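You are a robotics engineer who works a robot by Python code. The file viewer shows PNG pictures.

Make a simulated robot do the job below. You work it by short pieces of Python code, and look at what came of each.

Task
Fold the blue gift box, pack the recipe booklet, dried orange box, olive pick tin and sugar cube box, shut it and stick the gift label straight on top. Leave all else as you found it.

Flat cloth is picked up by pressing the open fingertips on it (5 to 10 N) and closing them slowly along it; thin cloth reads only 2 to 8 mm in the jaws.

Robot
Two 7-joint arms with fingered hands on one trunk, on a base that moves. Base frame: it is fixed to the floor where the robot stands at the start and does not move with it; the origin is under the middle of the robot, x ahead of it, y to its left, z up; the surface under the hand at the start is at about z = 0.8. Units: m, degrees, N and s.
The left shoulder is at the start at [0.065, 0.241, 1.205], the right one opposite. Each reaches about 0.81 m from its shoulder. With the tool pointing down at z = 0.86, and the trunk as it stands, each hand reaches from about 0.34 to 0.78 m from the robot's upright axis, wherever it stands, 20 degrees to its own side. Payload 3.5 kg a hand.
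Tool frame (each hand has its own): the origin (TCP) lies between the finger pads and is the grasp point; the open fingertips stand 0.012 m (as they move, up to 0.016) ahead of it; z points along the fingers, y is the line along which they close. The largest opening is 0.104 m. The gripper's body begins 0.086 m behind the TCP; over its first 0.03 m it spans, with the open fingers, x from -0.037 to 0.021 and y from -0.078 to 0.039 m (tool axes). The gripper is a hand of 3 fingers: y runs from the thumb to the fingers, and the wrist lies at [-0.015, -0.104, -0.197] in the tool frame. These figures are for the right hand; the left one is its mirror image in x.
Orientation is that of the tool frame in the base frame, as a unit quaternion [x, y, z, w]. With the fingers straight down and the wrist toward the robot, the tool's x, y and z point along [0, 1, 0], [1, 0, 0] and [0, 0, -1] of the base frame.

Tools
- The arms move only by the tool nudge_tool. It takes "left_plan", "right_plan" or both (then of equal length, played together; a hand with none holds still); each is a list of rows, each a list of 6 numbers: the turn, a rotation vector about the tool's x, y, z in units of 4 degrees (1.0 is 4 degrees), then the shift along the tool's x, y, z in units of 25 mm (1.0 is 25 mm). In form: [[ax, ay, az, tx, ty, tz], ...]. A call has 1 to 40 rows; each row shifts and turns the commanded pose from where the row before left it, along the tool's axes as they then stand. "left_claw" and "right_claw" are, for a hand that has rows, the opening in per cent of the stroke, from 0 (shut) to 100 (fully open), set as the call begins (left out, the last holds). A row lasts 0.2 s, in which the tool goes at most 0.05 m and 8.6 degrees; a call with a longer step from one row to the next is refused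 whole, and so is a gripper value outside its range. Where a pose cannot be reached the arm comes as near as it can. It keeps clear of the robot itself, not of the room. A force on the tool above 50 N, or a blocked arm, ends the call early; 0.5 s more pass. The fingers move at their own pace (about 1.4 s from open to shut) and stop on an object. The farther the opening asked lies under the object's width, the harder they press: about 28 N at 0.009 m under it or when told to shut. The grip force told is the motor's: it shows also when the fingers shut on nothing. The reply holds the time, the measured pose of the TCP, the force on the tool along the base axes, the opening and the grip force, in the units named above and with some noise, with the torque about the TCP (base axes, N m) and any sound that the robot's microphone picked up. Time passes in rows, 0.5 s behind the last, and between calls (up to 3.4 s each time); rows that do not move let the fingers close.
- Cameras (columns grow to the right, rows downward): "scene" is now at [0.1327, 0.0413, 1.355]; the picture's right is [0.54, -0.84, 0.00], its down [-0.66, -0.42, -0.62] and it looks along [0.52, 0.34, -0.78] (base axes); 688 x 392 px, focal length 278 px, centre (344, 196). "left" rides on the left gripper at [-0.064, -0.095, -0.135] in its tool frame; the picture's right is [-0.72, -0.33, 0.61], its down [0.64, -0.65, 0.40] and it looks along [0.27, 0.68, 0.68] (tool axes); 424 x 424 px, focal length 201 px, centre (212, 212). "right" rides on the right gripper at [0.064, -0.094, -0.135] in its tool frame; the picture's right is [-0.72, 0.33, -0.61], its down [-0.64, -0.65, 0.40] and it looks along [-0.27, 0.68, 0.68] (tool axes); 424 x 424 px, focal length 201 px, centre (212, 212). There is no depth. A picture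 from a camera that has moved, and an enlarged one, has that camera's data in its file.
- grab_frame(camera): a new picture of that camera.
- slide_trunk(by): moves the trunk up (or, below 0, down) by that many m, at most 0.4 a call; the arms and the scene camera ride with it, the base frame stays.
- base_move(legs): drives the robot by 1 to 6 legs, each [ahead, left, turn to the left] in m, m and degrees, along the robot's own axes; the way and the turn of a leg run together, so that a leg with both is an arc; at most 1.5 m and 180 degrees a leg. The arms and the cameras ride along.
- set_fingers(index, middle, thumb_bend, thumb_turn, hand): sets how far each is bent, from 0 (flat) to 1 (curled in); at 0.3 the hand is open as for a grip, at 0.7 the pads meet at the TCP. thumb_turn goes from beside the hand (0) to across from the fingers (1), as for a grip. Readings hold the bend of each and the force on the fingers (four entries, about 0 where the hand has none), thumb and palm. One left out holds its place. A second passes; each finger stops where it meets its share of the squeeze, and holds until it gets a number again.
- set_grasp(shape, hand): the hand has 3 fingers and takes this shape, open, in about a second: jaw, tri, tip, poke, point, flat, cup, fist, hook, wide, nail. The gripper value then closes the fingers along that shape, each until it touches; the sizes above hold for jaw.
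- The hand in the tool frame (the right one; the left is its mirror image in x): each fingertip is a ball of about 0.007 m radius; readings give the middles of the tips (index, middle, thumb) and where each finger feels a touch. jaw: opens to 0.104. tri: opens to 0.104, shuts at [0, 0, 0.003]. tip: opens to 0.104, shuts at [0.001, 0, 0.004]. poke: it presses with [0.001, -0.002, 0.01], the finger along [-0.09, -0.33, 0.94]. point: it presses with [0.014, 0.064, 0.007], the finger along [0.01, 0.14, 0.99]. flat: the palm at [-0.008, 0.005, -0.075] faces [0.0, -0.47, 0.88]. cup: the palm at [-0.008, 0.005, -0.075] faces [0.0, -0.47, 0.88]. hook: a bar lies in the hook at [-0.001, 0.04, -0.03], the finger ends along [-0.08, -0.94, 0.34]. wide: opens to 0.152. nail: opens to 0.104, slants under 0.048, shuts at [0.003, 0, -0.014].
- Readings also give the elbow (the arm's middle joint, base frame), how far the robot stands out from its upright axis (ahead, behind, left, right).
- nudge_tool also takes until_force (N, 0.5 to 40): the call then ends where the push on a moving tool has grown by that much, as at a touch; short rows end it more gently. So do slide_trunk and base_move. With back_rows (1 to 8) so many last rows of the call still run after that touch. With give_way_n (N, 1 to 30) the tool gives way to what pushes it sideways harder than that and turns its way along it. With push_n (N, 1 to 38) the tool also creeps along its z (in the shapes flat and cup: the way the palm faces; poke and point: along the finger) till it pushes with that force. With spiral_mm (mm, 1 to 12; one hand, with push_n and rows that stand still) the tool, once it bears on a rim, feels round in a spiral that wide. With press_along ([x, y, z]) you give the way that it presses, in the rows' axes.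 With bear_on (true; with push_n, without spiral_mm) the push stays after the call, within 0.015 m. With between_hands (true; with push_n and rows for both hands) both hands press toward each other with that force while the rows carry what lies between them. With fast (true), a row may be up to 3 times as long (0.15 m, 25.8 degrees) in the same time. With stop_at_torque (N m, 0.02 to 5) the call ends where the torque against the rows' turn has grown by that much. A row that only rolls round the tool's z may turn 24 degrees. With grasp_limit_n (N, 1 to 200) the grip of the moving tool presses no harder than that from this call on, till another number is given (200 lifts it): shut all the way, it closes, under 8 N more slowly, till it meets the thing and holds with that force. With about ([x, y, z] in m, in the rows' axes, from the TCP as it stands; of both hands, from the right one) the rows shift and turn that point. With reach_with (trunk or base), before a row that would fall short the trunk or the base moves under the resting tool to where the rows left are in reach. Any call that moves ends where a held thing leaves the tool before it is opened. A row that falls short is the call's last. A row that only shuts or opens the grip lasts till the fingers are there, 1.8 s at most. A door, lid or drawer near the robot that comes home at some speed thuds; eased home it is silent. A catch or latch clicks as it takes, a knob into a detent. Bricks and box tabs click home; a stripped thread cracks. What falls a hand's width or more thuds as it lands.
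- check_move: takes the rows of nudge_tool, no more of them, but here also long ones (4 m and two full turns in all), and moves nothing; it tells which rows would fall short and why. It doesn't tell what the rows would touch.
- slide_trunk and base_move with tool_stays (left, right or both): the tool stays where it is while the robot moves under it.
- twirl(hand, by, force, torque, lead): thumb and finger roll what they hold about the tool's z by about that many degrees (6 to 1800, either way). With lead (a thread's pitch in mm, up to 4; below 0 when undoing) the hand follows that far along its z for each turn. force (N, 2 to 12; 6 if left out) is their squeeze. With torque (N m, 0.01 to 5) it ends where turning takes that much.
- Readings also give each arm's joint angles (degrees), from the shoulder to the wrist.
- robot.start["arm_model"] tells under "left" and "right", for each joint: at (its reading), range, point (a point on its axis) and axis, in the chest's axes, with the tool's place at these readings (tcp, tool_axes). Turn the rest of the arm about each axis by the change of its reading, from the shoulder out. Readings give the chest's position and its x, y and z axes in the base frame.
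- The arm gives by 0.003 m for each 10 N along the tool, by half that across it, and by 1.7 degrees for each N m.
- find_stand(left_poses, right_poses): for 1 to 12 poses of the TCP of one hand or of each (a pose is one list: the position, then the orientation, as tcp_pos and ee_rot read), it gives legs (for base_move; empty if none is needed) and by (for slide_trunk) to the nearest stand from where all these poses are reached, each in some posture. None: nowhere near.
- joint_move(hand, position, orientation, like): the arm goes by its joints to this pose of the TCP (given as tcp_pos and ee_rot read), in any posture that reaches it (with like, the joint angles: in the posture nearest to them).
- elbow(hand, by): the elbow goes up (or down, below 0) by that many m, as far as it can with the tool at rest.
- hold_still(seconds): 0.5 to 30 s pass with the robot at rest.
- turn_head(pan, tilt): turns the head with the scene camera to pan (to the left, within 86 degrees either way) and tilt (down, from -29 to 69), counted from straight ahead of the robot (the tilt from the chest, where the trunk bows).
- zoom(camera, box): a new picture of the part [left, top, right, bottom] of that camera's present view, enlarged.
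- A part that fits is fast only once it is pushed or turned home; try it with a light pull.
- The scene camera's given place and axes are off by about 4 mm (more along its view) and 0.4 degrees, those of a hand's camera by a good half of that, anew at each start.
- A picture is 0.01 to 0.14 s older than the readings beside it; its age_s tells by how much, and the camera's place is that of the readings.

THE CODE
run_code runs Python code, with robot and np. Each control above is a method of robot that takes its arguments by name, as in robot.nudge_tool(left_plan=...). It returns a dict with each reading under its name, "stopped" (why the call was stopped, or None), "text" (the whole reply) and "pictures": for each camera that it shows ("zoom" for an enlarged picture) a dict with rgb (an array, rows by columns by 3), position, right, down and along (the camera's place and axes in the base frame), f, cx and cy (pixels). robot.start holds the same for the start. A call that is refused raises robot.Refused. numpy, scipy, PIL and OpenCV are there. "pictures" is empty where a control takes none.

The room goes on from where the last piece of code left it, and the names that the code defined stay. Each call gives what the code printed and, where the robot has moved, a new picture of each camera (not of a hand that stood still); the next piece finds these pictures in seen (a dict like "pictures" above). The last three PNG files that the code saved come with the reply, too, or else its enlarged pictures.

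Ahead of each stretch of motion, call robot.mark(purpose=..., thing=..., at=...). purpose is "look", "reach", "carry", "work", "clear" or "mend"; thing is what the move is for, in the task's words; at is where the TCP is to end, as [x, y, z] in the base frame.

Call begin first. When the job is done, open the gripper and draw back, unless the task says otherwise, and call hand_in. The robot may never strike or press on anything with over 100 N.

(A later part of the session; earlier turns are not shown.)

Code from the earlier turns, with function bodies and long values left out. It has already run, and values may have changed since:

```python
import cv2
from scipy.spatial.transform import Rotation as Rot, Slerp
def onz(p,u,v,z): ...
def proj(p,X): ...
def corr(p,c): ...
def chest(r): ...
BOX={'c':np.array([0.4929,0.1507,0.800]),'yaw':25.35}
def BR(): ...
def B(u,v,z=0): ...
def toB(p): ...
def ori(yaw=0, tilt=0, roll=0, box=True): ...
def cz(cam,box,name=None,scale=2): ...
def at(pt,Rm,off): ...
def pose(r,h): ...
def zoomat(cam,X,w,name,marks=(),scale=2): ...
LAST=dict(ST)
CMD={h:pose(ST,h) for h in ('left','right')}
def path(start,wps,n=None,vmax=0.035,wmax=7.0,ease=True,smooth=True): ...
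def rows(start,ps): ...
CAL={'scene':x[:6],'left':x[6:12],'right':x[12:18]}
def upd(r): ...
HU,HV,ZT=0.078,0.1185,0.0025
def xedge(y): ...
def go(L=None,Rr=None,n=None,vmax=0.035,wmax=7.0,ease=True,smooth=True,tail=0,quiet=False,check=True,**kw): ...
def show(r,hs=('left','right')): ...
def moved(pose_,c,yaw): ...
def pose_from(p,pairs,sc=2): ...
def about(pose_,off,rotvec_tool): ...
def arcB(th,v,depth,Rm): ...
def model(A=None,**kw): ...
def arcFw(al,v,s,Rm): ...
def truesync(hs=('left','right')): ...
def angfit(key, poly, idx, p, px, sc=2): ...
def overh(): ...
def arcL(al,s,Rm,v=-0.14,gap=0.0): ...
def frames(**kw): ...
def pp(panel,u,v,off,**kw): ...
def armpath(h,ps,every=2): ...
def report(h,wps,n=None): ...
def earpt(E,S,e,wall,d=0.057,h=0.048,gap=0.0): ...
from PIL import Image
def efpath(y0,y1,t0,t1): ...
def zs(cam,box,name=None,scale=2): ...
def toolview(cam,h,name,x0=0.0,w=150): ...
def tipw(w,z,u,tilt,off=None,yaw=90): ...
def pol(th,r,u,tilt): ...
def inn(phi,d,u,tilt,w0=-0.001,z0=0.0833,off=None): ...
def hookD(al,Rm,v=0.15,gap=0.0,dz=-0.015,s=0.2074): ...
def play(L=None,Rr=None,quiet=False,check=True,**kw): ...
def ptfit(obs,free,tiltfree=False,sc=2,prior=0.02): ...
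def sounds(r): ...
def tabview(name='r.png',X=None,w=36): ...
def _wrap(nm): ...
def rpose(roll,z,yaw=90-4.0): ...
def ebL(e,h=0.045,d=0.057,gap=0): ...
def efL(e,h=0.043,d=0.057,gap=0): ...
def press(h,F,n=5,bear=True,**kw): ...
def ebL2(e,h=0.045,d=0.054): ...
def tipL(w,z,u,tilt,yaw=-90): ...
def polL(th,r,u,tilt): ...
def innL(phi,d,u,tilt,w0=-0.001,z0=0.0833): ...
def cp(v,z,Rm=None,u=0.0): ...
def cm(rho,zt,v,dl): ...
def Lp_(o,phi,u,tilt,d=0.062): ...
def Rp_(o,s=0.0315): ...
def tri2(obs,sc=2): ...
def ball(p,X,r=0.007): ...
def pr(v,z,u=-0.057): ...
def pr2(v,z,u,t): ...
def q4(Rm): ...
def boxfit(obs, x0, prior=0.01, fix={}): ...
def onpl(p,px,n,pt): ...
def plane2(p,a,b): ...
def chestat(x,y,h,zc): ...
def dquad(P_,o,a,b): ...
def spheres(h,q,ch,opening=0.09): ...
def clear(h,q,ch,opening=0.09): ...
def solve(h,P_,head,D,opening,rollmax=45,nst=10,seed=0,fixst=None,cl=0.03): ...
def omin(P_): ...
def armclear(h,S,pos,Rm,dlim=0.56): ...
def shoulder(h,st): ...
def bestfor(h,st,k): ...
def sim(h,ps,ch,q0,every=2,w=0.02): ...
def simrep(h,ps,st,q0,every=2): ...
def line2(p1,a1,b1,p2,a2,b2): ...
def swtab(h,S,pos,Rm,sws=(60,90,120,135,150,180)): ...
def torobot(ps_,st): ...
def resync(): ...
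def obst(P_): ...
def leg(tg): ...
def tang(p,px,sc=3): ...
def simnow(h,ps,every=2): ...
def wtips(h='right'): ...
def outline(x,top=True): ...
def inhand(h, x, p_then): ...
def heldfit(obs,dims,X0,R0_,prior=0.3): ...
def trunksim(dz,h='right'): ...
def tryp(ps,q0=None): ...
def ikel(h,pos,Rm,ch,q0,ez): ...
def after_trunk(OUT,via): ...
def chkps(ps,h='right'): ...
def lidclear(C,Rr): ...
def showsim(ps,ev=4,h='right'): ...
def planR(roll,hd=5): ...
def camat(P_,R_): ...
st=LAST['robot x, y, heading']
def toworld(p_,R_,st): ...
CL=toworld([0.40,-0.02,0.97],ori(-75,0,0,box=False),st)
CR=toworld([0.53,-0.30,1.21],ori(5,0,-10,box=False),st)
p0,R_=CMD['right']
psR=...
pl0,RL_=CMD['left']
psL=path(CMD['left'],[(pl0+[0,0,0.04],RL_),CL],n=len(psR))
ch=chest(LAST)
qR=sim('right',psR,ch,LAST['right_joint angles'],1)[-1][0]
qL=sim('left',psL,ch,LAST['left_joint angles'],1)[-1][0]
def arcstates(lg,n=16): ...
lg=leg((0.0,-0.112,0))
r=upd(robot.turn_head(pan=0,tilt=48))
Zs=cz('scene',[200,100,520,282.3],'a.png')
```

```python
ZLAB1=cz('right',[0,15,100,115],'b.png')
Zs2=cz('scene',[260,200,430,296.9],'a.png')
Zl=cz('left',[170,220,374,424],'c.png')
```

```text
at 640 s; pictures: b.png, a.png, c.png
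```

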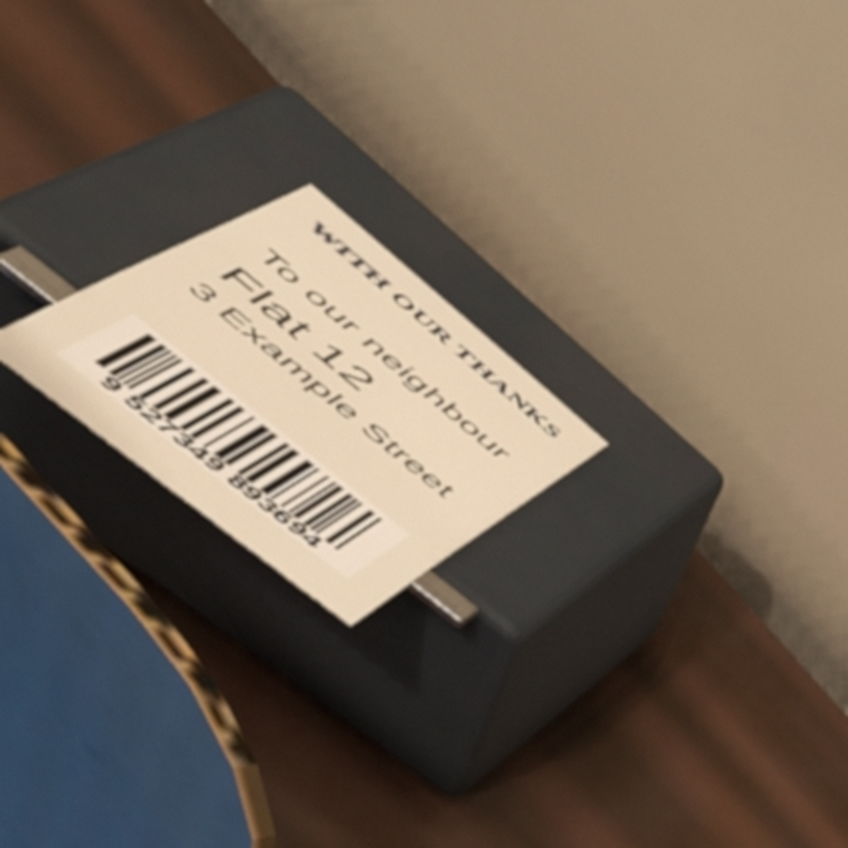

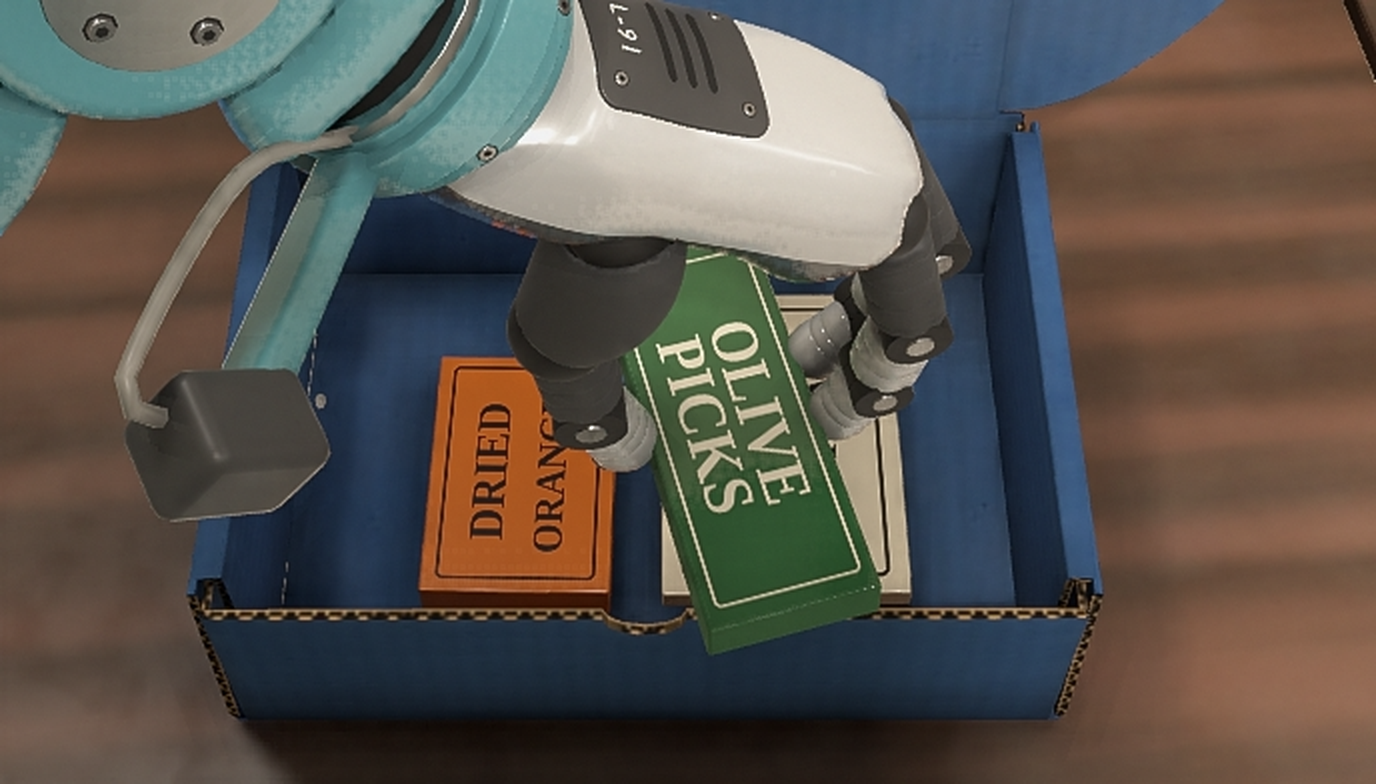

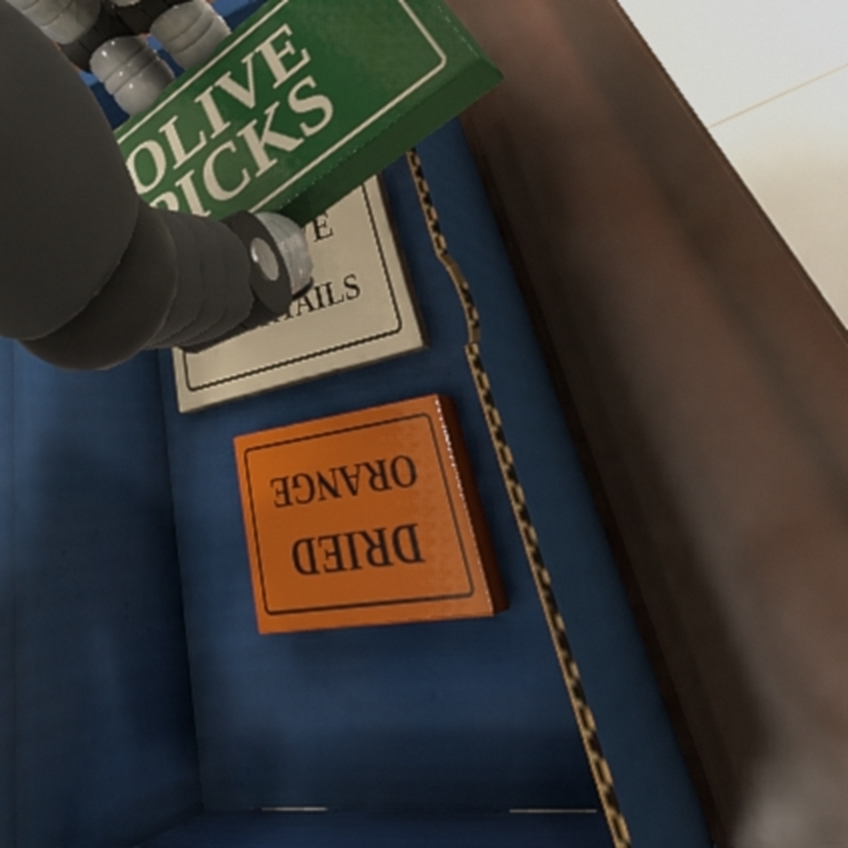

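```python
ptfit([(Zs,'dR',.275,-.178,0,(945,338)),(Zs,'lid',.3085,-.1083,0,(818,290)),(Zs2,'F',-.156,.1164,0,(203,613)),(Zs2,'F',-.156,-.1164,0,(1090,613)),(Zs2,'base',-.0795,.1195,0.0015,(232,717)),(Zs2,'base',-.0795,-.1195,0.0015,(1062,718)),(Zs2,'base',.0765,-.1108,-0.0015,(983,274)),(Zs2,'oR',.074,-.2008,0.0015,(1039,131)),(Zs2,'oR',-.074,-.2008,0.0015,(1097,580)),(Zs2,'oL',-.074,.2008,0.0015,(193,578))],['x','y','yaw','Bk','F'])
for nm_,p,px,z_ in (('or',Zs2,(441,358),.015),('or',Zs2,(420,590),.015),('or',Zs2,(610,591),.015),('bk',Zs2,(662,596),.0095),('bk',Zs2,(912,596),.0095),('bk',Zs2,(800,295),.0095),('orL',Zl,(234,437),.015),('orL',Zl,(258,632),.015),('orL',Zl,(495,614),.015),('orL',Zl,(437,395),.015),('bkL',Zl,(180,411),.0095),('bkL',Zl,(421,347),.0095),('corner',Zl,(204,808),.003)):
    print(nm_,np.round(toB(onz(p,px[0]/2,px[1]/2,0.8+z_))*1000,1))
for px in ((311,184),(608,443),(351,627),(0,330)): print('label',np.round(onz(ZLAB1,px[0]/2,px[1]/2,0.872),4))
ps_=corr(seen['scene'],CAL['scene'])
for px in ((486,277),(468,241),(453,212),(443,186)): print('coupe foot',np.round(onz(ps_,px[0],px[1],0.8),3))
```

```text
{'x': 475.6, 'y': -112.6, 'yaw': -0.8, 'Bk': 86.7, 'F': 87.1} res [2, 1, 1, -2, -3, 0, -2, 0, 3, 12, -1, 11, 0, -2, 1, -1, 4, -3, -5, -1]
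or [36.3 66.9 15. ]
or [-43.2  67.5  15. ]
or [-43.6  11.3  15. ]
bk [-42.5  -4.    9.5]
bk [-42.5 -78.3   9.5]
bk [ 63.7 -48.8   9.5]
orL [37.9 11.3 15. ]
orL [39.4 67.5 15. ]
orL [-41.7  69.   15. ]
orL [-42.4  12.9  15. ]
bkL [65.4 -2.6  9.5]
bkL [-39.3  -2.8   9.5]
corner [ 78.4 111.5   3. ]
label [0.8402 0.0447 0.872 ]
label [ 0.8655 -0.0279  0.872 ]
label [ 0.7553 -0.0668  0.872 ]
label [0.737  0.0089 0.872 ]
coupe foot [ 0.424 -0.465  0.8  ]
coupe foot [ 0.526 -0.453  0.8  ]
coupe foot [ 0.625 -0.441  0.8  ]
coupe foot [ 0.73  -0.438  0.8  ]
at 640 s; pictures: none, as the robot has not moved
```

```python
Rt_=ori(-90,0,1)
robot.mark(purpose='carry',thing='olive pick tin',at=B(0.008,-0.041,0.022).tolist())
psL=path(CMD['left'],[(B(-0.01,-0.038,0.125),ori(-87,0,1)),(B(0.007,-0.041,0.08),Rt_),(B(0.008,-0.041,0.031),Rt_)],vmax=0.028)
WAIT=(np.array([0.41,-0.345,1.07]),ori(0,0,-10))
psR=path(CMD['right'],[WAIT],n=len(psL)); print(len(psL))
r=play(psL,psR)
r=play([(B(0.008,-0.041,z_),Rt_) for z_ in (0.026,0.022,0.019,0.016)],None,until_force=2.5); print(r['left_ft_force'])
truesync(('left',)); print(np.round(toB(CMD['left'][0])*1000,1))
Zs2=cz('scene',[260,200,430,296.9],'a.png')
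```

```text
9
t 642.4 stopped: 
  left B [  8.6 -41.9  30.1] err [ 0.6 -0.9 -0.9] 0.4deg F(B) [ 0.   0.  -0.6] w 0.0328 g 11.6 ff [6.8, 4.2, 0.0, 0.0, 11.0, 0.1] q [47, 2, -50, 55, 64, -64, -62]
  right B [ -63.1 -232.3  268.8] err [-0.7  1.  -1.2] 0.4deg F(B) [-0.7  -0.11  0.3 ] w 0.0706 g 11.6 ff [5.2, 4.6, 0.0, 0.0, 10.1, 0.0] q [57, 49, -53, 138, 39, -108, 61]
t 643.6 stopped: stopped in row 3 (left hand): the force on the tool changed by as much as was asked; the c
  left B [  7.3 -41.5  24.2] err [-0.7 -0.5  8.2] 0.5deg F(B) [0.1 0.2 0.5] w 0.0323 g 12.2 ff [7.1, 4.3, 0.0, 0.0, 11.2, 0.1] q [47, 1, -50, 52, 64, -63, -64]
[0.1, 0.2, 0.5]
[  8.4 -41.4  24.4]
at 644 s; pictures: scene, right, left, a.png
```

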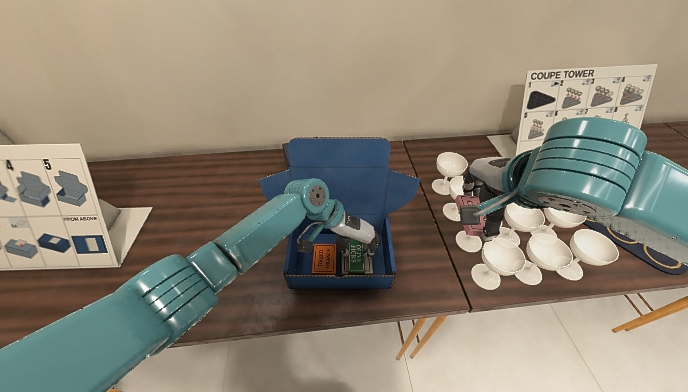

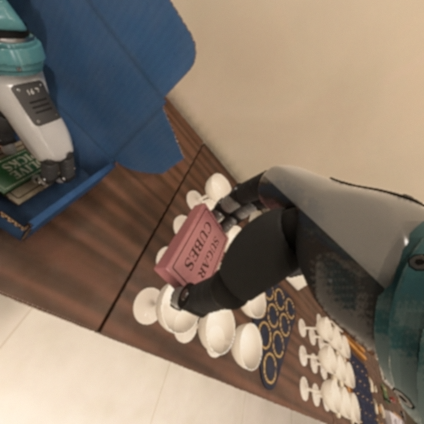

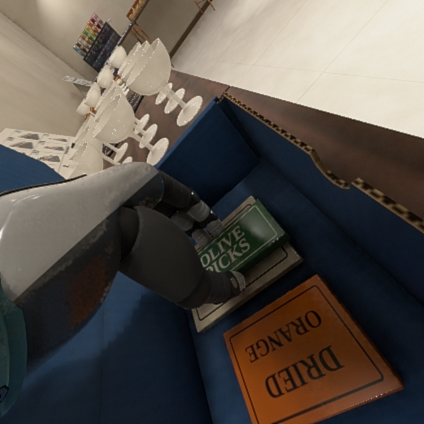

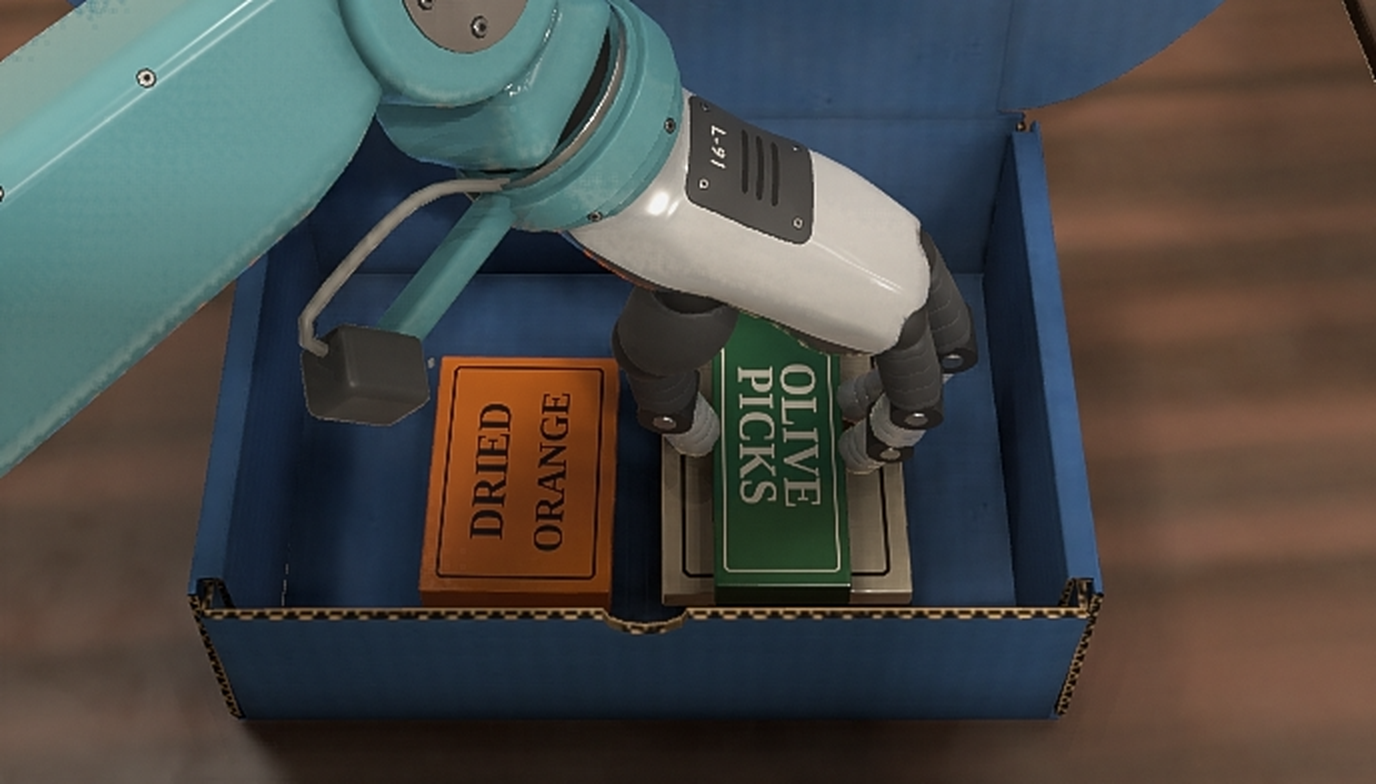

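```python
def handballs(h,a):
    s=1 if h=='left' else -1; k=(a-0.024)/0.035
    pI=0.039+0.018*k; pM=0.051+0.015*k; pT=0.040+0.017*k
    Bs={'i0':(-.006,a,.004,.007),'i1':(-.006,a+.008-.008*k,-.011,.008),'i2':(-.006,pI,-.033,.008),'i3':(-.007,(pI+.026)/2,-.055,.008),'i4':(-.008,.026,-.078,.010),
        'm0':(.011,a,.004,.007),'m1':(.011,a+.013-.007*k,-.010,.008),'m2':(.012,pM,-.034,.008),'m3':(.013,(pM+.028)/2,-.058,.008),'m4':(.014,.028,-.083,.010),
        't0':(0,-a-.001,.003,.0075),'t1':(0,-a-.010+.008*k,-.012,.009),'t2':(0,-(a+.010-.008*k+pT)/2,-.027,.009),'t3':(0,-pT,-.043,.011),'t4':(0,-.034-.006*k,-.072,.019)}
    for i,t in enumerate((0,.33,.66,1)):
        for j,x in enumerate((-.008,.014+.008*t)): Bs['p%d%d'%(i,j)]=(x,.022-.075*t,-.090-.036*t,.014)
    Bs['fl']=(.011,-.075,-.15,.038); Bs['wr']=(.015,-.104,-.197,.05); Bs['cam']=(-.064,-.095,-.135,.022)
    N=list(Bs); A=np.array([Bs[n] for n in N]); A[:,0]*=s
    return N,A[:,:3],A[:,3]
def drawhand(pic,h,name,a=None):
    P_,R_=pose(LAST,h); ft=np.array(LAST[h+'_fingertips']); a=(ft[0,1]-ft[2,1])/2 if a is None else a
    N,C,Rr=handballs(h,a); im=np.array(Image.fromarray(pic['rgb'].astype(np.uint8)).resize((pic['rgb'].shape[1]*2,pic['rgb'].shape[0]*2),Image.LANCZOS))
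    for c,r_ in zip(C@R_.T+P_,Rr):
        d=(c-pic['position'])@np.array(pic['along'])
        if d>0.04: uv=proj(pic,c)*2; cv2.circle(im,(int(uv[0]),int(uv[1])),int(2*pic['f']*r_/d),(255,255,0),1)
    Image.fromarray(im).save(name)
drawhand(cz('scene',[250,170,430,272.6]),'left','a.png'); drawhand(cz('left',[0,100,300,400]),'left','b.png'); drawhand(cz('right',[0,10,130,140+70]),'left','c.png')
```

```text
at 644 s; pictures: a.png, b.png, c.png
```

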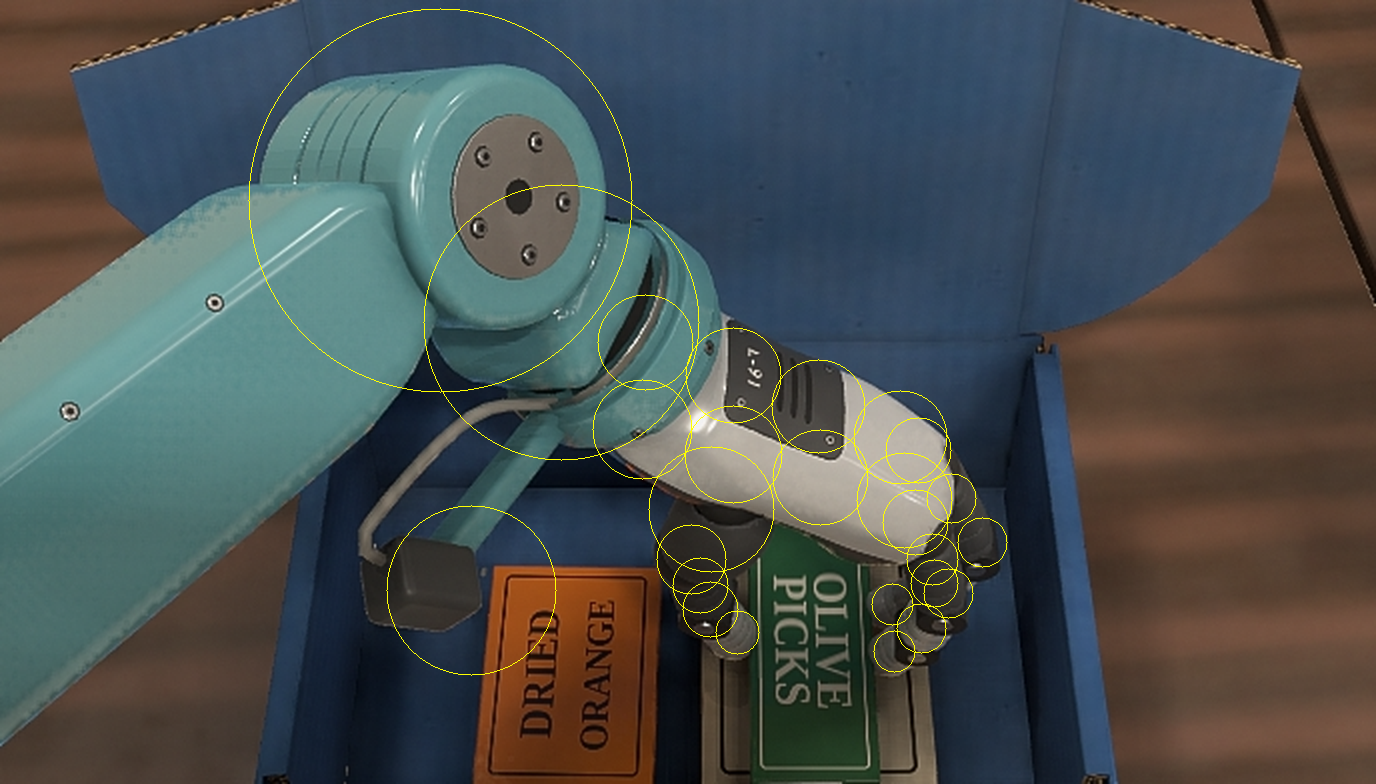

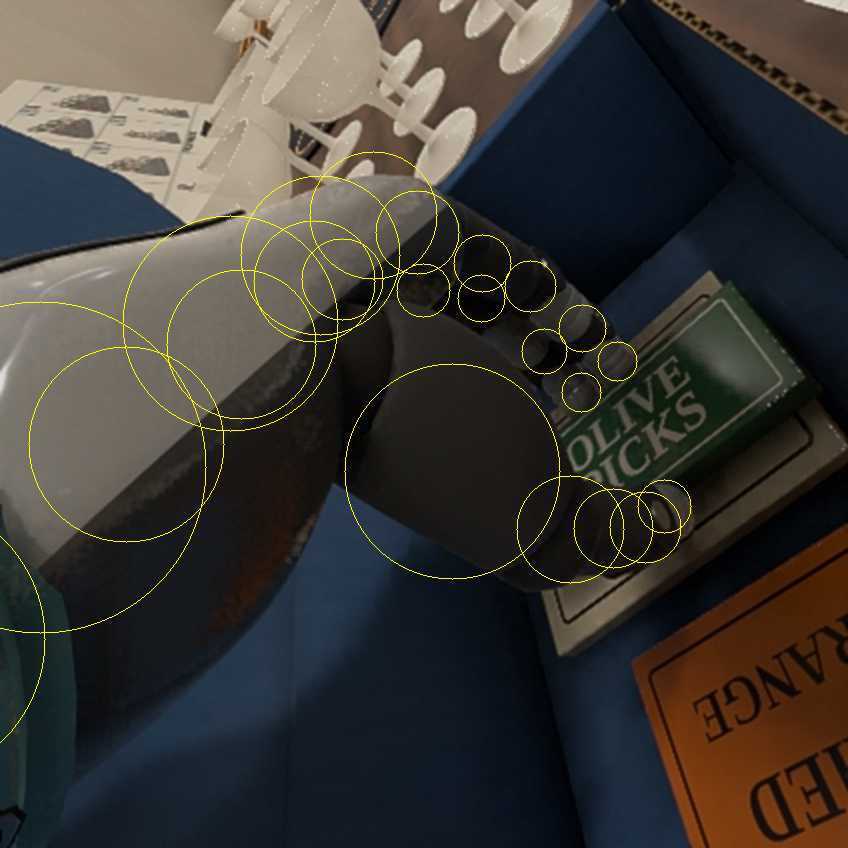

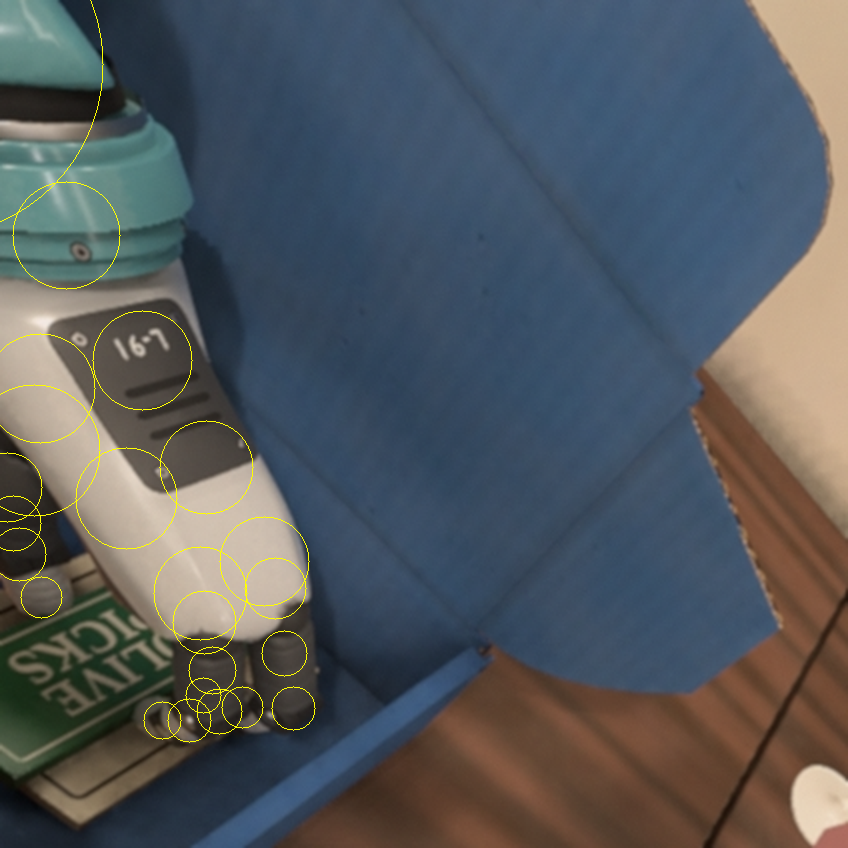

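```python
from scipy.optimize import brentq
POLY={'lid':[(.156,-.1083),(.3085,-.1083),(.3085,.1083),(.156,.1083)],
 'tuck':[(.3085,-.103),(.362,-.103),(.374,-.098),(.379,-.086),(.379,.086),(.374,.098),(.362,.103),(.3085,.103)],
 'F':[(-.156,-.1164),(-.078,-.1164),(-.078,.1164),(-.156,.1164)],'Bk':[(.078,-.1164),(.156,-.1164),(.156,.1164),(.078,.1164)]}
for s_,S_ in((1,'L'),(-1,'R')):
    POLY['d'+S_]=[(u,s_*v) for u,v in[(.159,.1083),(.164,.124),(.178,.146),(.197,.164),(.222,.178),(.275,.178),(.301,.1083)]]
    POLY['o'+S_]=[(-.0785,s_*HV),(-.0785,s_*.1993),(.0785,s_*.1993),(.0785,s_*HV)]
    POLY['i'+S_]=[(-.074,s_*.2055),(-.071,s_*.2826),(.071,s_*.2826),(.074,s_*.2055)]
POLY={k:(np.array(v)*1e4).astype(np.float32) for k,v in POLY.items()}
def pdist(Cb,Rr,k,T):
    L=(np.linalg.inv(T[k])@np.c_[Cb,np.ones(len(Cb))].T).T; nz=L[:,2]-ZT
    out=np.array([max(0,-cv2.pointPolygonTest(POLY[k],(float(a*1e4),float(b*1e4)),True))/1e4 for a,b in L[:,:2]])
    return np.hypot(out,np.maximum(np.abs(nz)-0.0015,0))-Rr,nz
def hb(h,ps_,a):
    N,C,Rr=handballs(h,a); return N,(C@ps_[1].T+ps_[0]-BOX['c'])@BR(),Rr
def gaps(h,ps_,a,T,keys=None,top=4):
    N,Cb,Rr=hb(h,ps_,a); out=[]
    for k in keys or POLY:
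        d,nz=pdist(Cb,Rr,k,T); i=d.argmin(); out.append((round(d[i]*1000,1),k,N[i],'in' if nz[i]>0 else 'out'))
    return sorted(out)[:top]
def PT(T,k,u,v,off): return B(*(T[k]@np.array([u,v,ZT-off,1]))[:3])
def sym(h,hd,tl,rl): return ori(hd,tl,rl) if h=='left' else ori(-hd,tl,-rl)
def dustpose(h,al,a=0.037,tl=14,rl=7,s_t=0.098,d_t=0.050,gt=0.0,gf=0.0,hmax=-55):
    S_='L' if h=='left' else 'R'; sg=1 if h=='left' else -1; T=frames(**{'d'+S_:al,'lid':0,'tuck':0}); N,C,Rr=handballs(h,a)
    th=np.array([n[0]=='t' for n in N]); fi=np.array([n[0] in 'im' for n in N]); t0=C[N.index('t0')]
    def mk(hd):
        Rm=sym(h,hd,tl,rl)
        def g(off):
            ps_=at(PT(T,'d'+S_,.156+s_t,sg*(.1083+d_t),off),Rm,t0); _,Cb,_=hb(h,ps_,a); d,nz=pdist(Cb[th],Rr[th],'d'+S_,T); return np.where((nz>0)&(d<0),-0.01,d).min()-gt
        off=brentq(g,0.006,0.04); return at(PT(T,'d'+S_,.156+s_t,sg*(.1083+d_t),off),Rm,t0)
    def f(hd):
        _,Cb,_=hb(h,mk(hd),a); L=(np.linalg.inv(T['lid'])@np.c_[Cb[fi],np.ones(fi.sum())].T).T; return (L[:,2]-ZT-0.0015-Rr[fi]).min()-gf
    hd=hmax if f(hmax)>0 else brentq(f,-150,hmax)
    return mk(hd),hd,T
for al,g_ in ((0,0.005),(0,0),(15,0),(30,0),(45,0),(60,0),(75,0),(90,0),(105,0)):
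    ps_,hd,T=dustpose('left',al,gt=g_,gf=g_); N,Cb,Rr=hb('left',ps_,0.037)
    pal=np.array([n[0] in 'pfwc' for n in N])
    print(al,round(hd),np.round(toB(ps_[0])*1000),'m0',np.round(Cb[N.index('m0')]*1000),'m2',np.round(Cb[N.index('m2')]*1000),gaps('left',ps_,0.037,T,top=3),'palm',round(min(pdist(Cb[pal],Rr[pal],k,T)[0].min() for k in('lid','tuck','dL'))*1000,1))
```

```text
0 -127 [ 79. 130. 189.] m0 [ 65.  95. 196.] m2 [ 56.  89. 237.] [(np.float64(5.0), 'dL', 't0', 'out'), (np.float64(14.5), 'tuck', 'p01', 'in'), (np.float64(15.7), 'lid', 'm0', 'in')] palm 14.5
0 -112 [ 82. 125. 190.] m0 [ 78.  87. 196.] m2 [ 70.  80. 237.] [(np.float64(0.0), 'dL', 't1', 'out'), (np.float64(3.1), 'lid', 'm0', 'in'), (np.float64(7.0), 'tuck', 'm3', 'in')] palm 9.3
15 -99 [ 77. 124. 190.] m0 [ 81.  85. 197.] m2 [ 75.  76. 238.] [(np.float64(0.0), 'dL', 't0', 'out'), (np.float64(-0.0), 'lid', 'm0', 'in'), (np.float64(6.4), 'tuck', 'm3', 'in')] palm 10.6
30 -89 [ 70. 120. 191.] m0 [ 81.  83. 198.] m2 [ 77.  73. 239.] [(np.float64(-0.0), 'dL', 't0', 'out'), (np.float64(0.0), 'lid', 'm0', 'in'), (np.float64(5.3), 'tuck', 'm2', 'in')] palm 12.7
45 -80 [ 64. 114. 192.] m0 [ 81.  80. 198.] m2 [ 79.  69. 240.] [(np.float64(0.0), 'dL', 't0', 'out'), (np.float64(0.0), 'lid', 'm0', 'in'), (np.float64(3.7), 'tuck', 'm2', 'in')] palm 14.8
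60 -72 [ 59. 106. 192.] m0 [ 81.  74. 199.] m2 [ 80.  64. 240.] [(np.float64(-0.0), 'dL', 't0', 'out'), (np.float64(0.0), 'lid', 'm1', 'in'), (np.float64(2.5), 'tuck', 'm2', 'in')] palm 17.6
75 -66 [ 56.  96. 193.] m0 [ 80.  67. 199.] m2 [ 80.  56. 241.] [(np.float64(0.0), 'dL', 't0', 'out'), (np.float64(-0.0), 'lid', 'm1', 'in'), (np.float64(2.2), 'tuck', 'm2', 'in')] palm 21.1
90 -63 [ 53.  84. 193.] m0 [ 79.  56. 199.] m2 [ 80.  46. 241.] [(np.float64(-0.0), 'dL', 't0', 'out'), (np.float64(-0.0), 'lid', 'm1', 'in'), (np.float64(1.9), 'tuck', 'm2', 'in')] palm 23.3
105 -62 [ 53.  71. 193.] m0 [ 79.  44. 200.] m2 [ 80.  33. 241.] [(np.float64(0.0), 'dL', 't0', 'out'), (np.float64(-0.0), 'lid', 'm1', 'in'), (np.float64(1.9), 'tuck', 'm2', 'in')] palm 23.6
at 644 s; pictures: none, as the robot has not moved
```

```python
def lidaxes(T):
    return BR()@T['lid'][:3,0],BR()@T['lid'][:3,2]
def handgap(pl,al,pr,ar):
    _,A,ra=hb('left',pl,al); _,Bq,rb=hb('right',pr,ar); return (np.linalg.norm(A[:,None]-Bq[None],axis=2)-ra[:,None]-rb[None]).min()
T0=frames(); sA,nA=lidaxes(T0)
entL,_,_=dustpose('left',0,gt=0.005,gf=0.005); preL=(entL[0]+sA*0.047,entL[1])
p0,R_=CMD['left']
psL=[(p0,R_)]*2+path((p0,R_),[(p0+[-0.003,0.002,0.07],R_),(B(0.02,0.08,0.2),ori(-108,7,5)),(preL[0]+nA*0.025+sA*0.004,ori(-122,13,7)),preL],n=13)
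Rs_=ori(0,0,-13)
psR=[CMD['right']]*5+path(CMD['right'],[(B(-0.03,-0.08,0.19),ori(0,0,-11)),(B(-0.006,0.036,0.115),Rs_),(B(-0.004,0.041,0.075),Rs_),(B(-0.004,0.041,0.041),Rs_)],n=14)
psLp=psL+[psL[-1]]*(len(psR)-len(psL))
for i,(a_,b_) in enumerate(zip(psLp,psR)):
    if i%2==0 or i==len(psR)-1: print(i,round(handgap(a_,.037,b_,.043)*1000),gaps('left',a_,.037,T0,top=1),gaps('right',b_,.043,T0,top=1))
print(gaps('right',(B(-0.004,0.041,0.029),Rs_),.048,T0,top=3))
print(robot.check_move(left_plan=rows(CMD['left'],psLp+[psL[-1]]),right_plan=rows(CMD['right'],psR+[(B(-0.004,0.041,0.028),Rs_)]))['text'][:300])
```

```text
0 203 [(np.float64(4.8), 'iR', 'm2', 'out')] [(np.float64(128.4), 'dR', 'i0', 'in')]
2 194 [(np.float64(4.8), 'iR', 'm2', 'out')] [(np.float64(128.4), 'dR', 'i0', 'in')]
4 166 [(np.float64(22.2), 'iR', 'm1', 'out')] [(np.float64(128.4), 'dR', 'i0', 'in')]
6 131 [(np.float64(22.2), 'tuck', 'wr', 'in')] [(np.float64(104.8), 'dR', 'i0', 'in')]
8 107 [(np.float64(29.5), 'tuck', 'fl', 'in')] [(np.float64(75.9), 'dR', 'm1', 'in')]
10 88 [(np.float64(42.2), 'dL', 't1', 'in')] [(np.float64(54.6), 'lid', 'm2', 'in')]
12 75 [(np.float64(21.4), 'dL', 't0', 'in')] [(np.float64(40.9), 'lid', 'm2', 'in')]
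14 49 [(np.float64(14.0), 'dL', 't0', 'out')] [(np.float64(27.9), 'lid', 'm2', 'in')]
16 68 [(np.float64(14.0), 'dL', 't0', 'out')] [(np.float64(20.0), 'lid', 'm2', 'in')]
18 103 [(np.float64(14.0), 'dL', 't0', 'out')] [(np.float64(16.4), 'F', 't3', 'in')]
[(np.float64(12.9), 'F', 't1', 'in'), (np.float64(14.8), 'Bk', 'm2', 'in'), (np.float64(20.4), 'lid', 'm2', 'in')]
left hand would fall short: row 15 (row 15: the arm is stretched; short by 0.014 m and 3.0 degrees; the last pose is in reach with the trunk moved by -0.1 m; with reach_with the robot looks for a place from which the rows are in reach)
left fingertips at the last pose, as now bent (base frame): [[0.
at 644 s; pictures: scene
```

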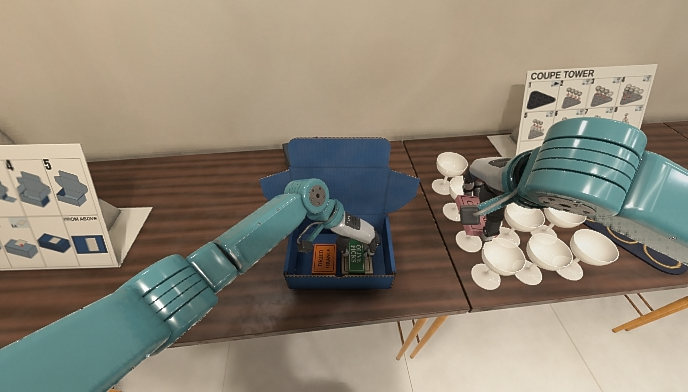

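```python
cp_,cR_=chest(LAST); SL=cp_+cR_@np.array([0.02,0.24,0])
for a_ in (0.037,0.043):
  for tl in (6,12):
    for rl in (7,14,20):
        e_,hd,T=dustpose('left',0,a=a_,tl=tl,rl=rl,s_t=0.102,d_t=0.052,gt=0.004,gf=0.004); N,Cb,Rr=hb('left',e_,a_); pal=np.array([n[0] in 'pfwc' for n in N])
        W=e_[0]+e_[1]@np.array([.015,-.104,-.197])
        print(a_,tl,rl,'hd',round(hd),'reach %.3f %.3f'%(np.linalg.norm(W-SL),np.linalg.norm(W+sA*0.045-SL)),'m0',np.round(Cb[N.index('m0')]*1000),gaps('left',e_,a_,T,top=2),'palm',round(min(pdist(Cb[pal],Rr[pal],k,T)[0].min() for k in('lid','tuck','dL'))*1000,1))
```

```text
0.037 6 7 hd -117 reach 0.575 0.570 m0 [ 76.  89. 190.] [(np.float64(3.2), 'tuck', 'p01', 'in'), (np.float64(4.0), 'dL', 't1', 'out')] palm 3.2
0.037 6 14 hd -118 reach 0.557 0.552 m0 [ 76.  90. 191.] [(np.float64(4.0), 'dL', 't1', 'out'), (np.float64(4.0), 'lid', 'm0', 'in')] palm 14.2
0.037 6 20 hd -119 reach 0.546 0.540 m0 [ 76.  91. 191.] [(np.float64(4.0), 'dL', 't2', 'out'), (np.float64(4.0), 'lid', 'm0', 'in')] palm 23.4
0.037 12 7 hd -122 reach 0.594 0.589 m0 [ 71.  93. 197.] [(np.float64(4.0), 'dL', 't0', 'out'), (np.float64(10.2), 'lid', 'm0', 'in')] palm 11.6
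0.037 12 14 hd -116 reach 0.567 0.562 m0 [ 77.  91. 198.] [(np.float64(4.0), 'dL', 't1', 'out'), (np.float64(4.0), 'lid', 'm0', 'in')] palm 18.2
0.037 12 20 hd -116 reach 0.555 0.549 m0 [ 77.  92. 199.] [(np.float64(4.0), 'dL', 't2', 'out'), (np.float64(4.0), 'lid', 'm0', 'in')] palm 26.8
0.043 6 7 hd -115 reach 0.570 0.565 m0 [ 75.  78. 191.] [(np.float64(-0.4), 'tuck', 'p01', 'in'), (np.float64(4.0), 'dL', 't1', 'out')] palm -0.4
0.043 6 14 hd -115 reach 0.551 0.546 m0 [ 76.  78. 192.] [(np.float64(4.0), 'dL', 't2', 'out'), (np.float64(4.0), 'lid', 'm0', 'in')] palm 9.4
0.043 6 20 hd -116 reach 0.540 0.534 m0 [ 76.  79. 192.] [(np.float64(4.0), 'dL', 't2', 'out'), (np.float64(4.0), 'lid', 'm0', 'in')] palm 18.4
0.043 12 7 hd -118 reach 0.584 0.579 m0 [ 70.  81. 200.] [(np.float64(4.0), 'dL', 't1', 'out'), (np.float64(6.4), 'tuck', 'p01', 'in')] palm 6.4
0.043 12 14 hd -113 reach 0.559 0.554 m0 [ 77.  79. 201.] [(np.float64(4.0), 'dL', 't2', 'out'), (np.float64(4.0), 'lid', 'm0', 'in')] palm 12.6
0.043 12 20 hd -113 reach 0.548 0.542 m0 [ 77.  80. 201.] [(np.float64(4.0), 'dL', 't2', 'out'), (np.float64(4.0), 'lid', 'm0', 'in')] palm 21.1
at 644 s; pictures: none, as the robot has not moved
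```

```python
DP=dict(a=0.037,tl=8,rl=14,s_t=0.102,d_t=0.052)
entL,hdE,_=dustpose('left',0,gt=0.004,gf=0.004,**DP); preL=(entL[0]+sA*0.043,entL[1])
psL=[(p0,R_)]*2+path((p0,R_),[(p0+[-0.003,0.002,0.07],R_),(B(0.02,0.085,0.2),ori(-104,4,8)),(preL[0]+nA*0.025+sA*0.004,ori(-114,8,13)),preL],n=12)
psR=[CMD['right']]*6+path(CMD['right'],[(B(-0.03,-0.08,0.175),ori(0,0,-11)),(B(-0.007,0.03,0.11),Rs_),(B(-0.004,0.041,0.07),Rs_),(B(-0.004,0.041,0.039),Rs_)],n=14)
psLp=psL+[psL[-1]]*(len(psR)-len(psL))
print(min(round(handgap(a_,.037,b_,.043)*1000) for a_,b_ in zip(psLp,psR)),min(gaps('left',a_,.037,T0,top=1) for a_ in psL[4:]),min(gaps('right',b_,.043,T0,top=1) for b_ in psR))
robot.mark(purpose='carry',thing='sugar cube box',at=B(-0.004,0.041,0.03).tolist())
r=play(psLp,psR,left_claw=58)
r=play(None,[(B(-0.004,0.041,z_),Rs_) for z_ in (0.034,0.030,0.027,0.024)],until_force=2.5); print(r['right_ft_force'])
truesync(('right',)); print(np.round(toB(CMD['right'][0])*1000,1),r['left_fingertips'])
Zs2=cz('scene',[240,130,460,255.3+40],'a.png')
```

```text
52 [(np.float64(4.0), 'tuck', 'm0', 'in')] [(np.float64(16.2), 'F', 't3', 'in')]
t 649.1 stopped: 
  left B [ 87.2 129.6 231.4] err [ 0.5  1.5 -0.9] 0.2deg F(B) [ 0.51 -0.49  0.2 ] w 0.0593 g 0.2 ff [0.0, 0.1, 0.0, 0.0, 0.1, 0.0] q [69, 17, -37, 47, 88, -98, -102]
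  right B [-1.9 42.9 41.2] err [2.1 1.9 2.2] 0.6deg F(B) [-0.41  0.49 -0.3 ] w 0.0715 g 12.1 ff [5.5, 4.6, 0.0, 0.1, 10.1, 0.0] q [56, -7, -89, 66, 13, -84, 78]
t 650.5 stopped: stopped in row 4 (right hand): the force on the tool changed by as much as was asked; the 
  right B [-0.8 42.1 29.7] err [3.2 1.1 5.7] 0.6deg F(B) [ 0.8  -0.09  0.  ] w 0.0714 g 11.8 ff [5.5, 4.6, 0.0, 0.0, 10.1, 0.0] q [55, -8, -89, 64, 12, -82, 78]
[0.8, -0.1, 0.0]
[-1.  42.3 30.1] [[-0.0066, 0.0375, 0.0041], [0.0105, 0.038, 0.0038], [0.0006, -0.0385, 0.0035]]
at 650 s; pictures: scene, right, left, a.png
```

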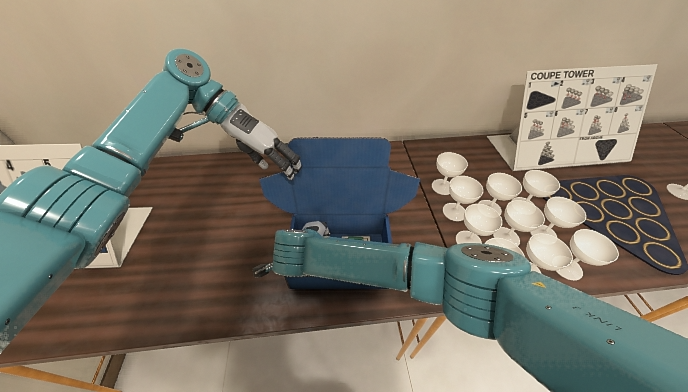

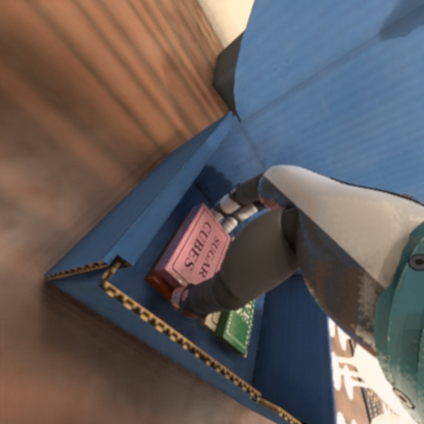

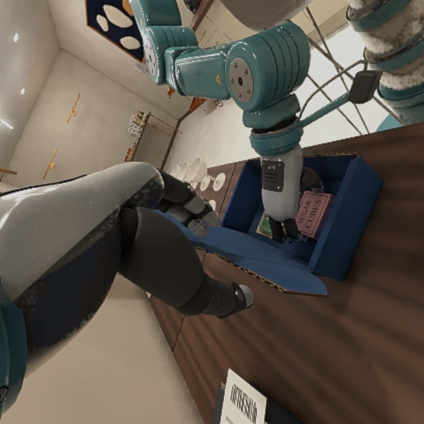

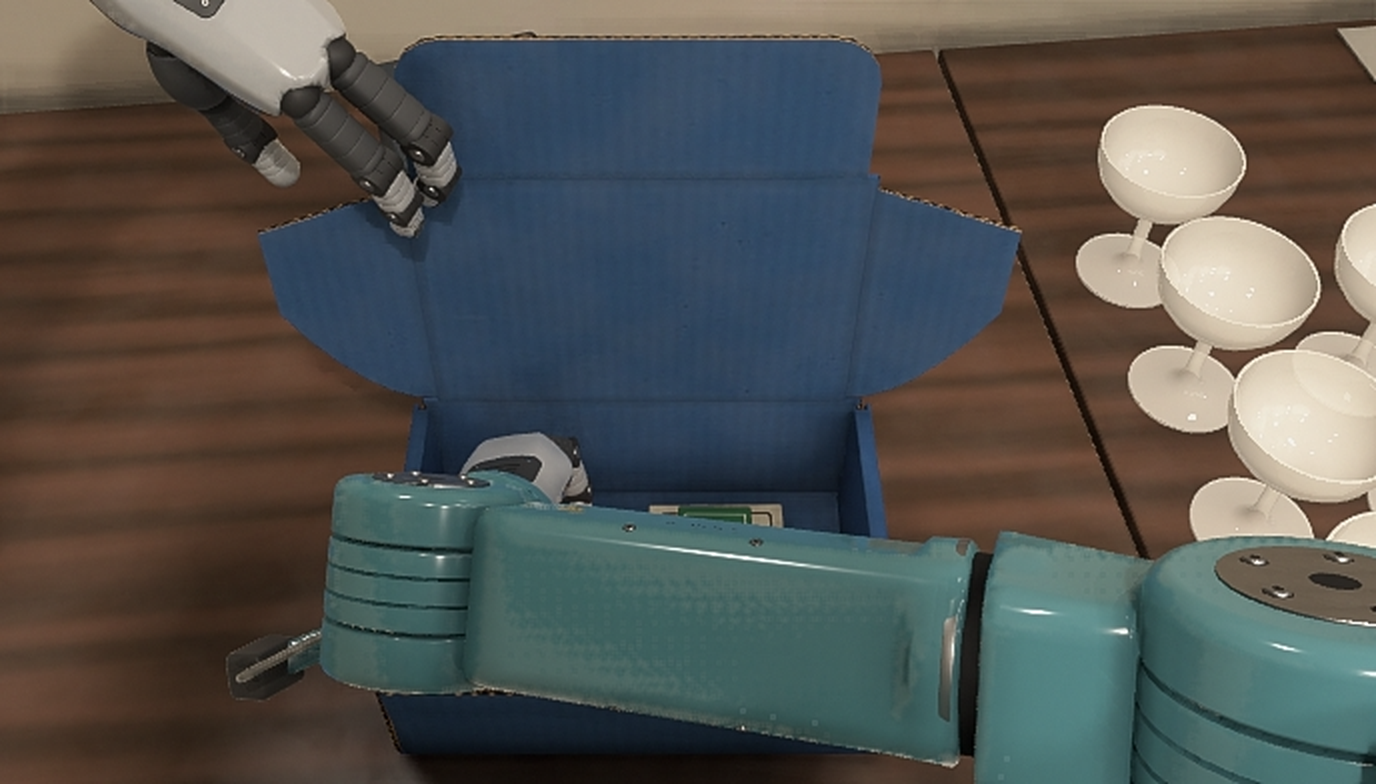

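```python
entR,_,_=dustpose('right',0,gt=0.004,gf=0.004,**DP); preR=(entR[0]+sA*0.043,entR[1])
p0,R_=CMD['right']
robot.mark(purpose='clear',thing='sugar cube box',at=(p0+[-0.004,-0.004,0.07]).tolist())
up=(p0+[-0.004,-0.006,0.07],R_)
r=play(None,[(p0,R_)]*2+[(p0+[0,0,0.008],R_),(p0+[-0.002,-0.002,0.035],R_),up],right_claw=82)
psR=path(up,[(B(-0.01,-0.03,0.16),ori(40,2,-12)),(B(0.025,-0.10,0.22),ori(90,6,-12)),(preR[0]+nA*0.022+sA*0.004,ori(112,8,-13)),preR],wmax=7.6)
print(len(psR),min(gaps('right',b_,.04,T0,top=1) for b_ in psR),min(round(handgap(CMD['left'],.037,b_,.04)*1000) for b_ in psR))
robot.mark(purpose='reach',thing='blue gift box, dust flaps',at=entR[0].tolist())
r=play(None,psR,right_claw=58)
Zs=zoomat('scene',B(0.03,0,0.13),260,'a.png',[v for k,v in model().items() if k in('lid','tuck','dL','dR','F')])
Zl=zoomat('left',B(0.085,0.13,0.19),240,'b.png',[v for k,v in model().items() if k in('lid','tuck','dL')]+list(wtips('left')))
Zr=zoomat('right',B(0.085,-0.13,0.19),240,'c.png',[v for k,v in model().items() if k in('lid','tuck','dR')]+list(wtips('right')))
```

```text
t 652.8 stopped: 
  right B [ -5.   38.3 100.9] err [-0.1  2.   0.8] 0.2deg F(B) [-0.51  0.49 -0.5 ] w 0.086 g 0.0 ff [0.0, 0.1, 0.0, 0.0, 0.0, 0.0] q [59, -3, -84, 78, 15, -93, 75]
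20 [(np.float64(5.5), 'tuck', 'm0', 'in')] 54
t 657.3 stopped: 
  right B [  87.  -126.9  231.4] err [ 0.2  1.2 -0.9] 0.2deg F(B) [-0.79 -0.41 -0.3 ] w 0.0608 g 0.0 ff [0.1, 0.1, 0.1, 0.0, 0.0, 0.1] q [80, 23, -74, 47, 120, -82, -104]
at 657 s; pictures: scene, right, a.png, b.png, c.png
```

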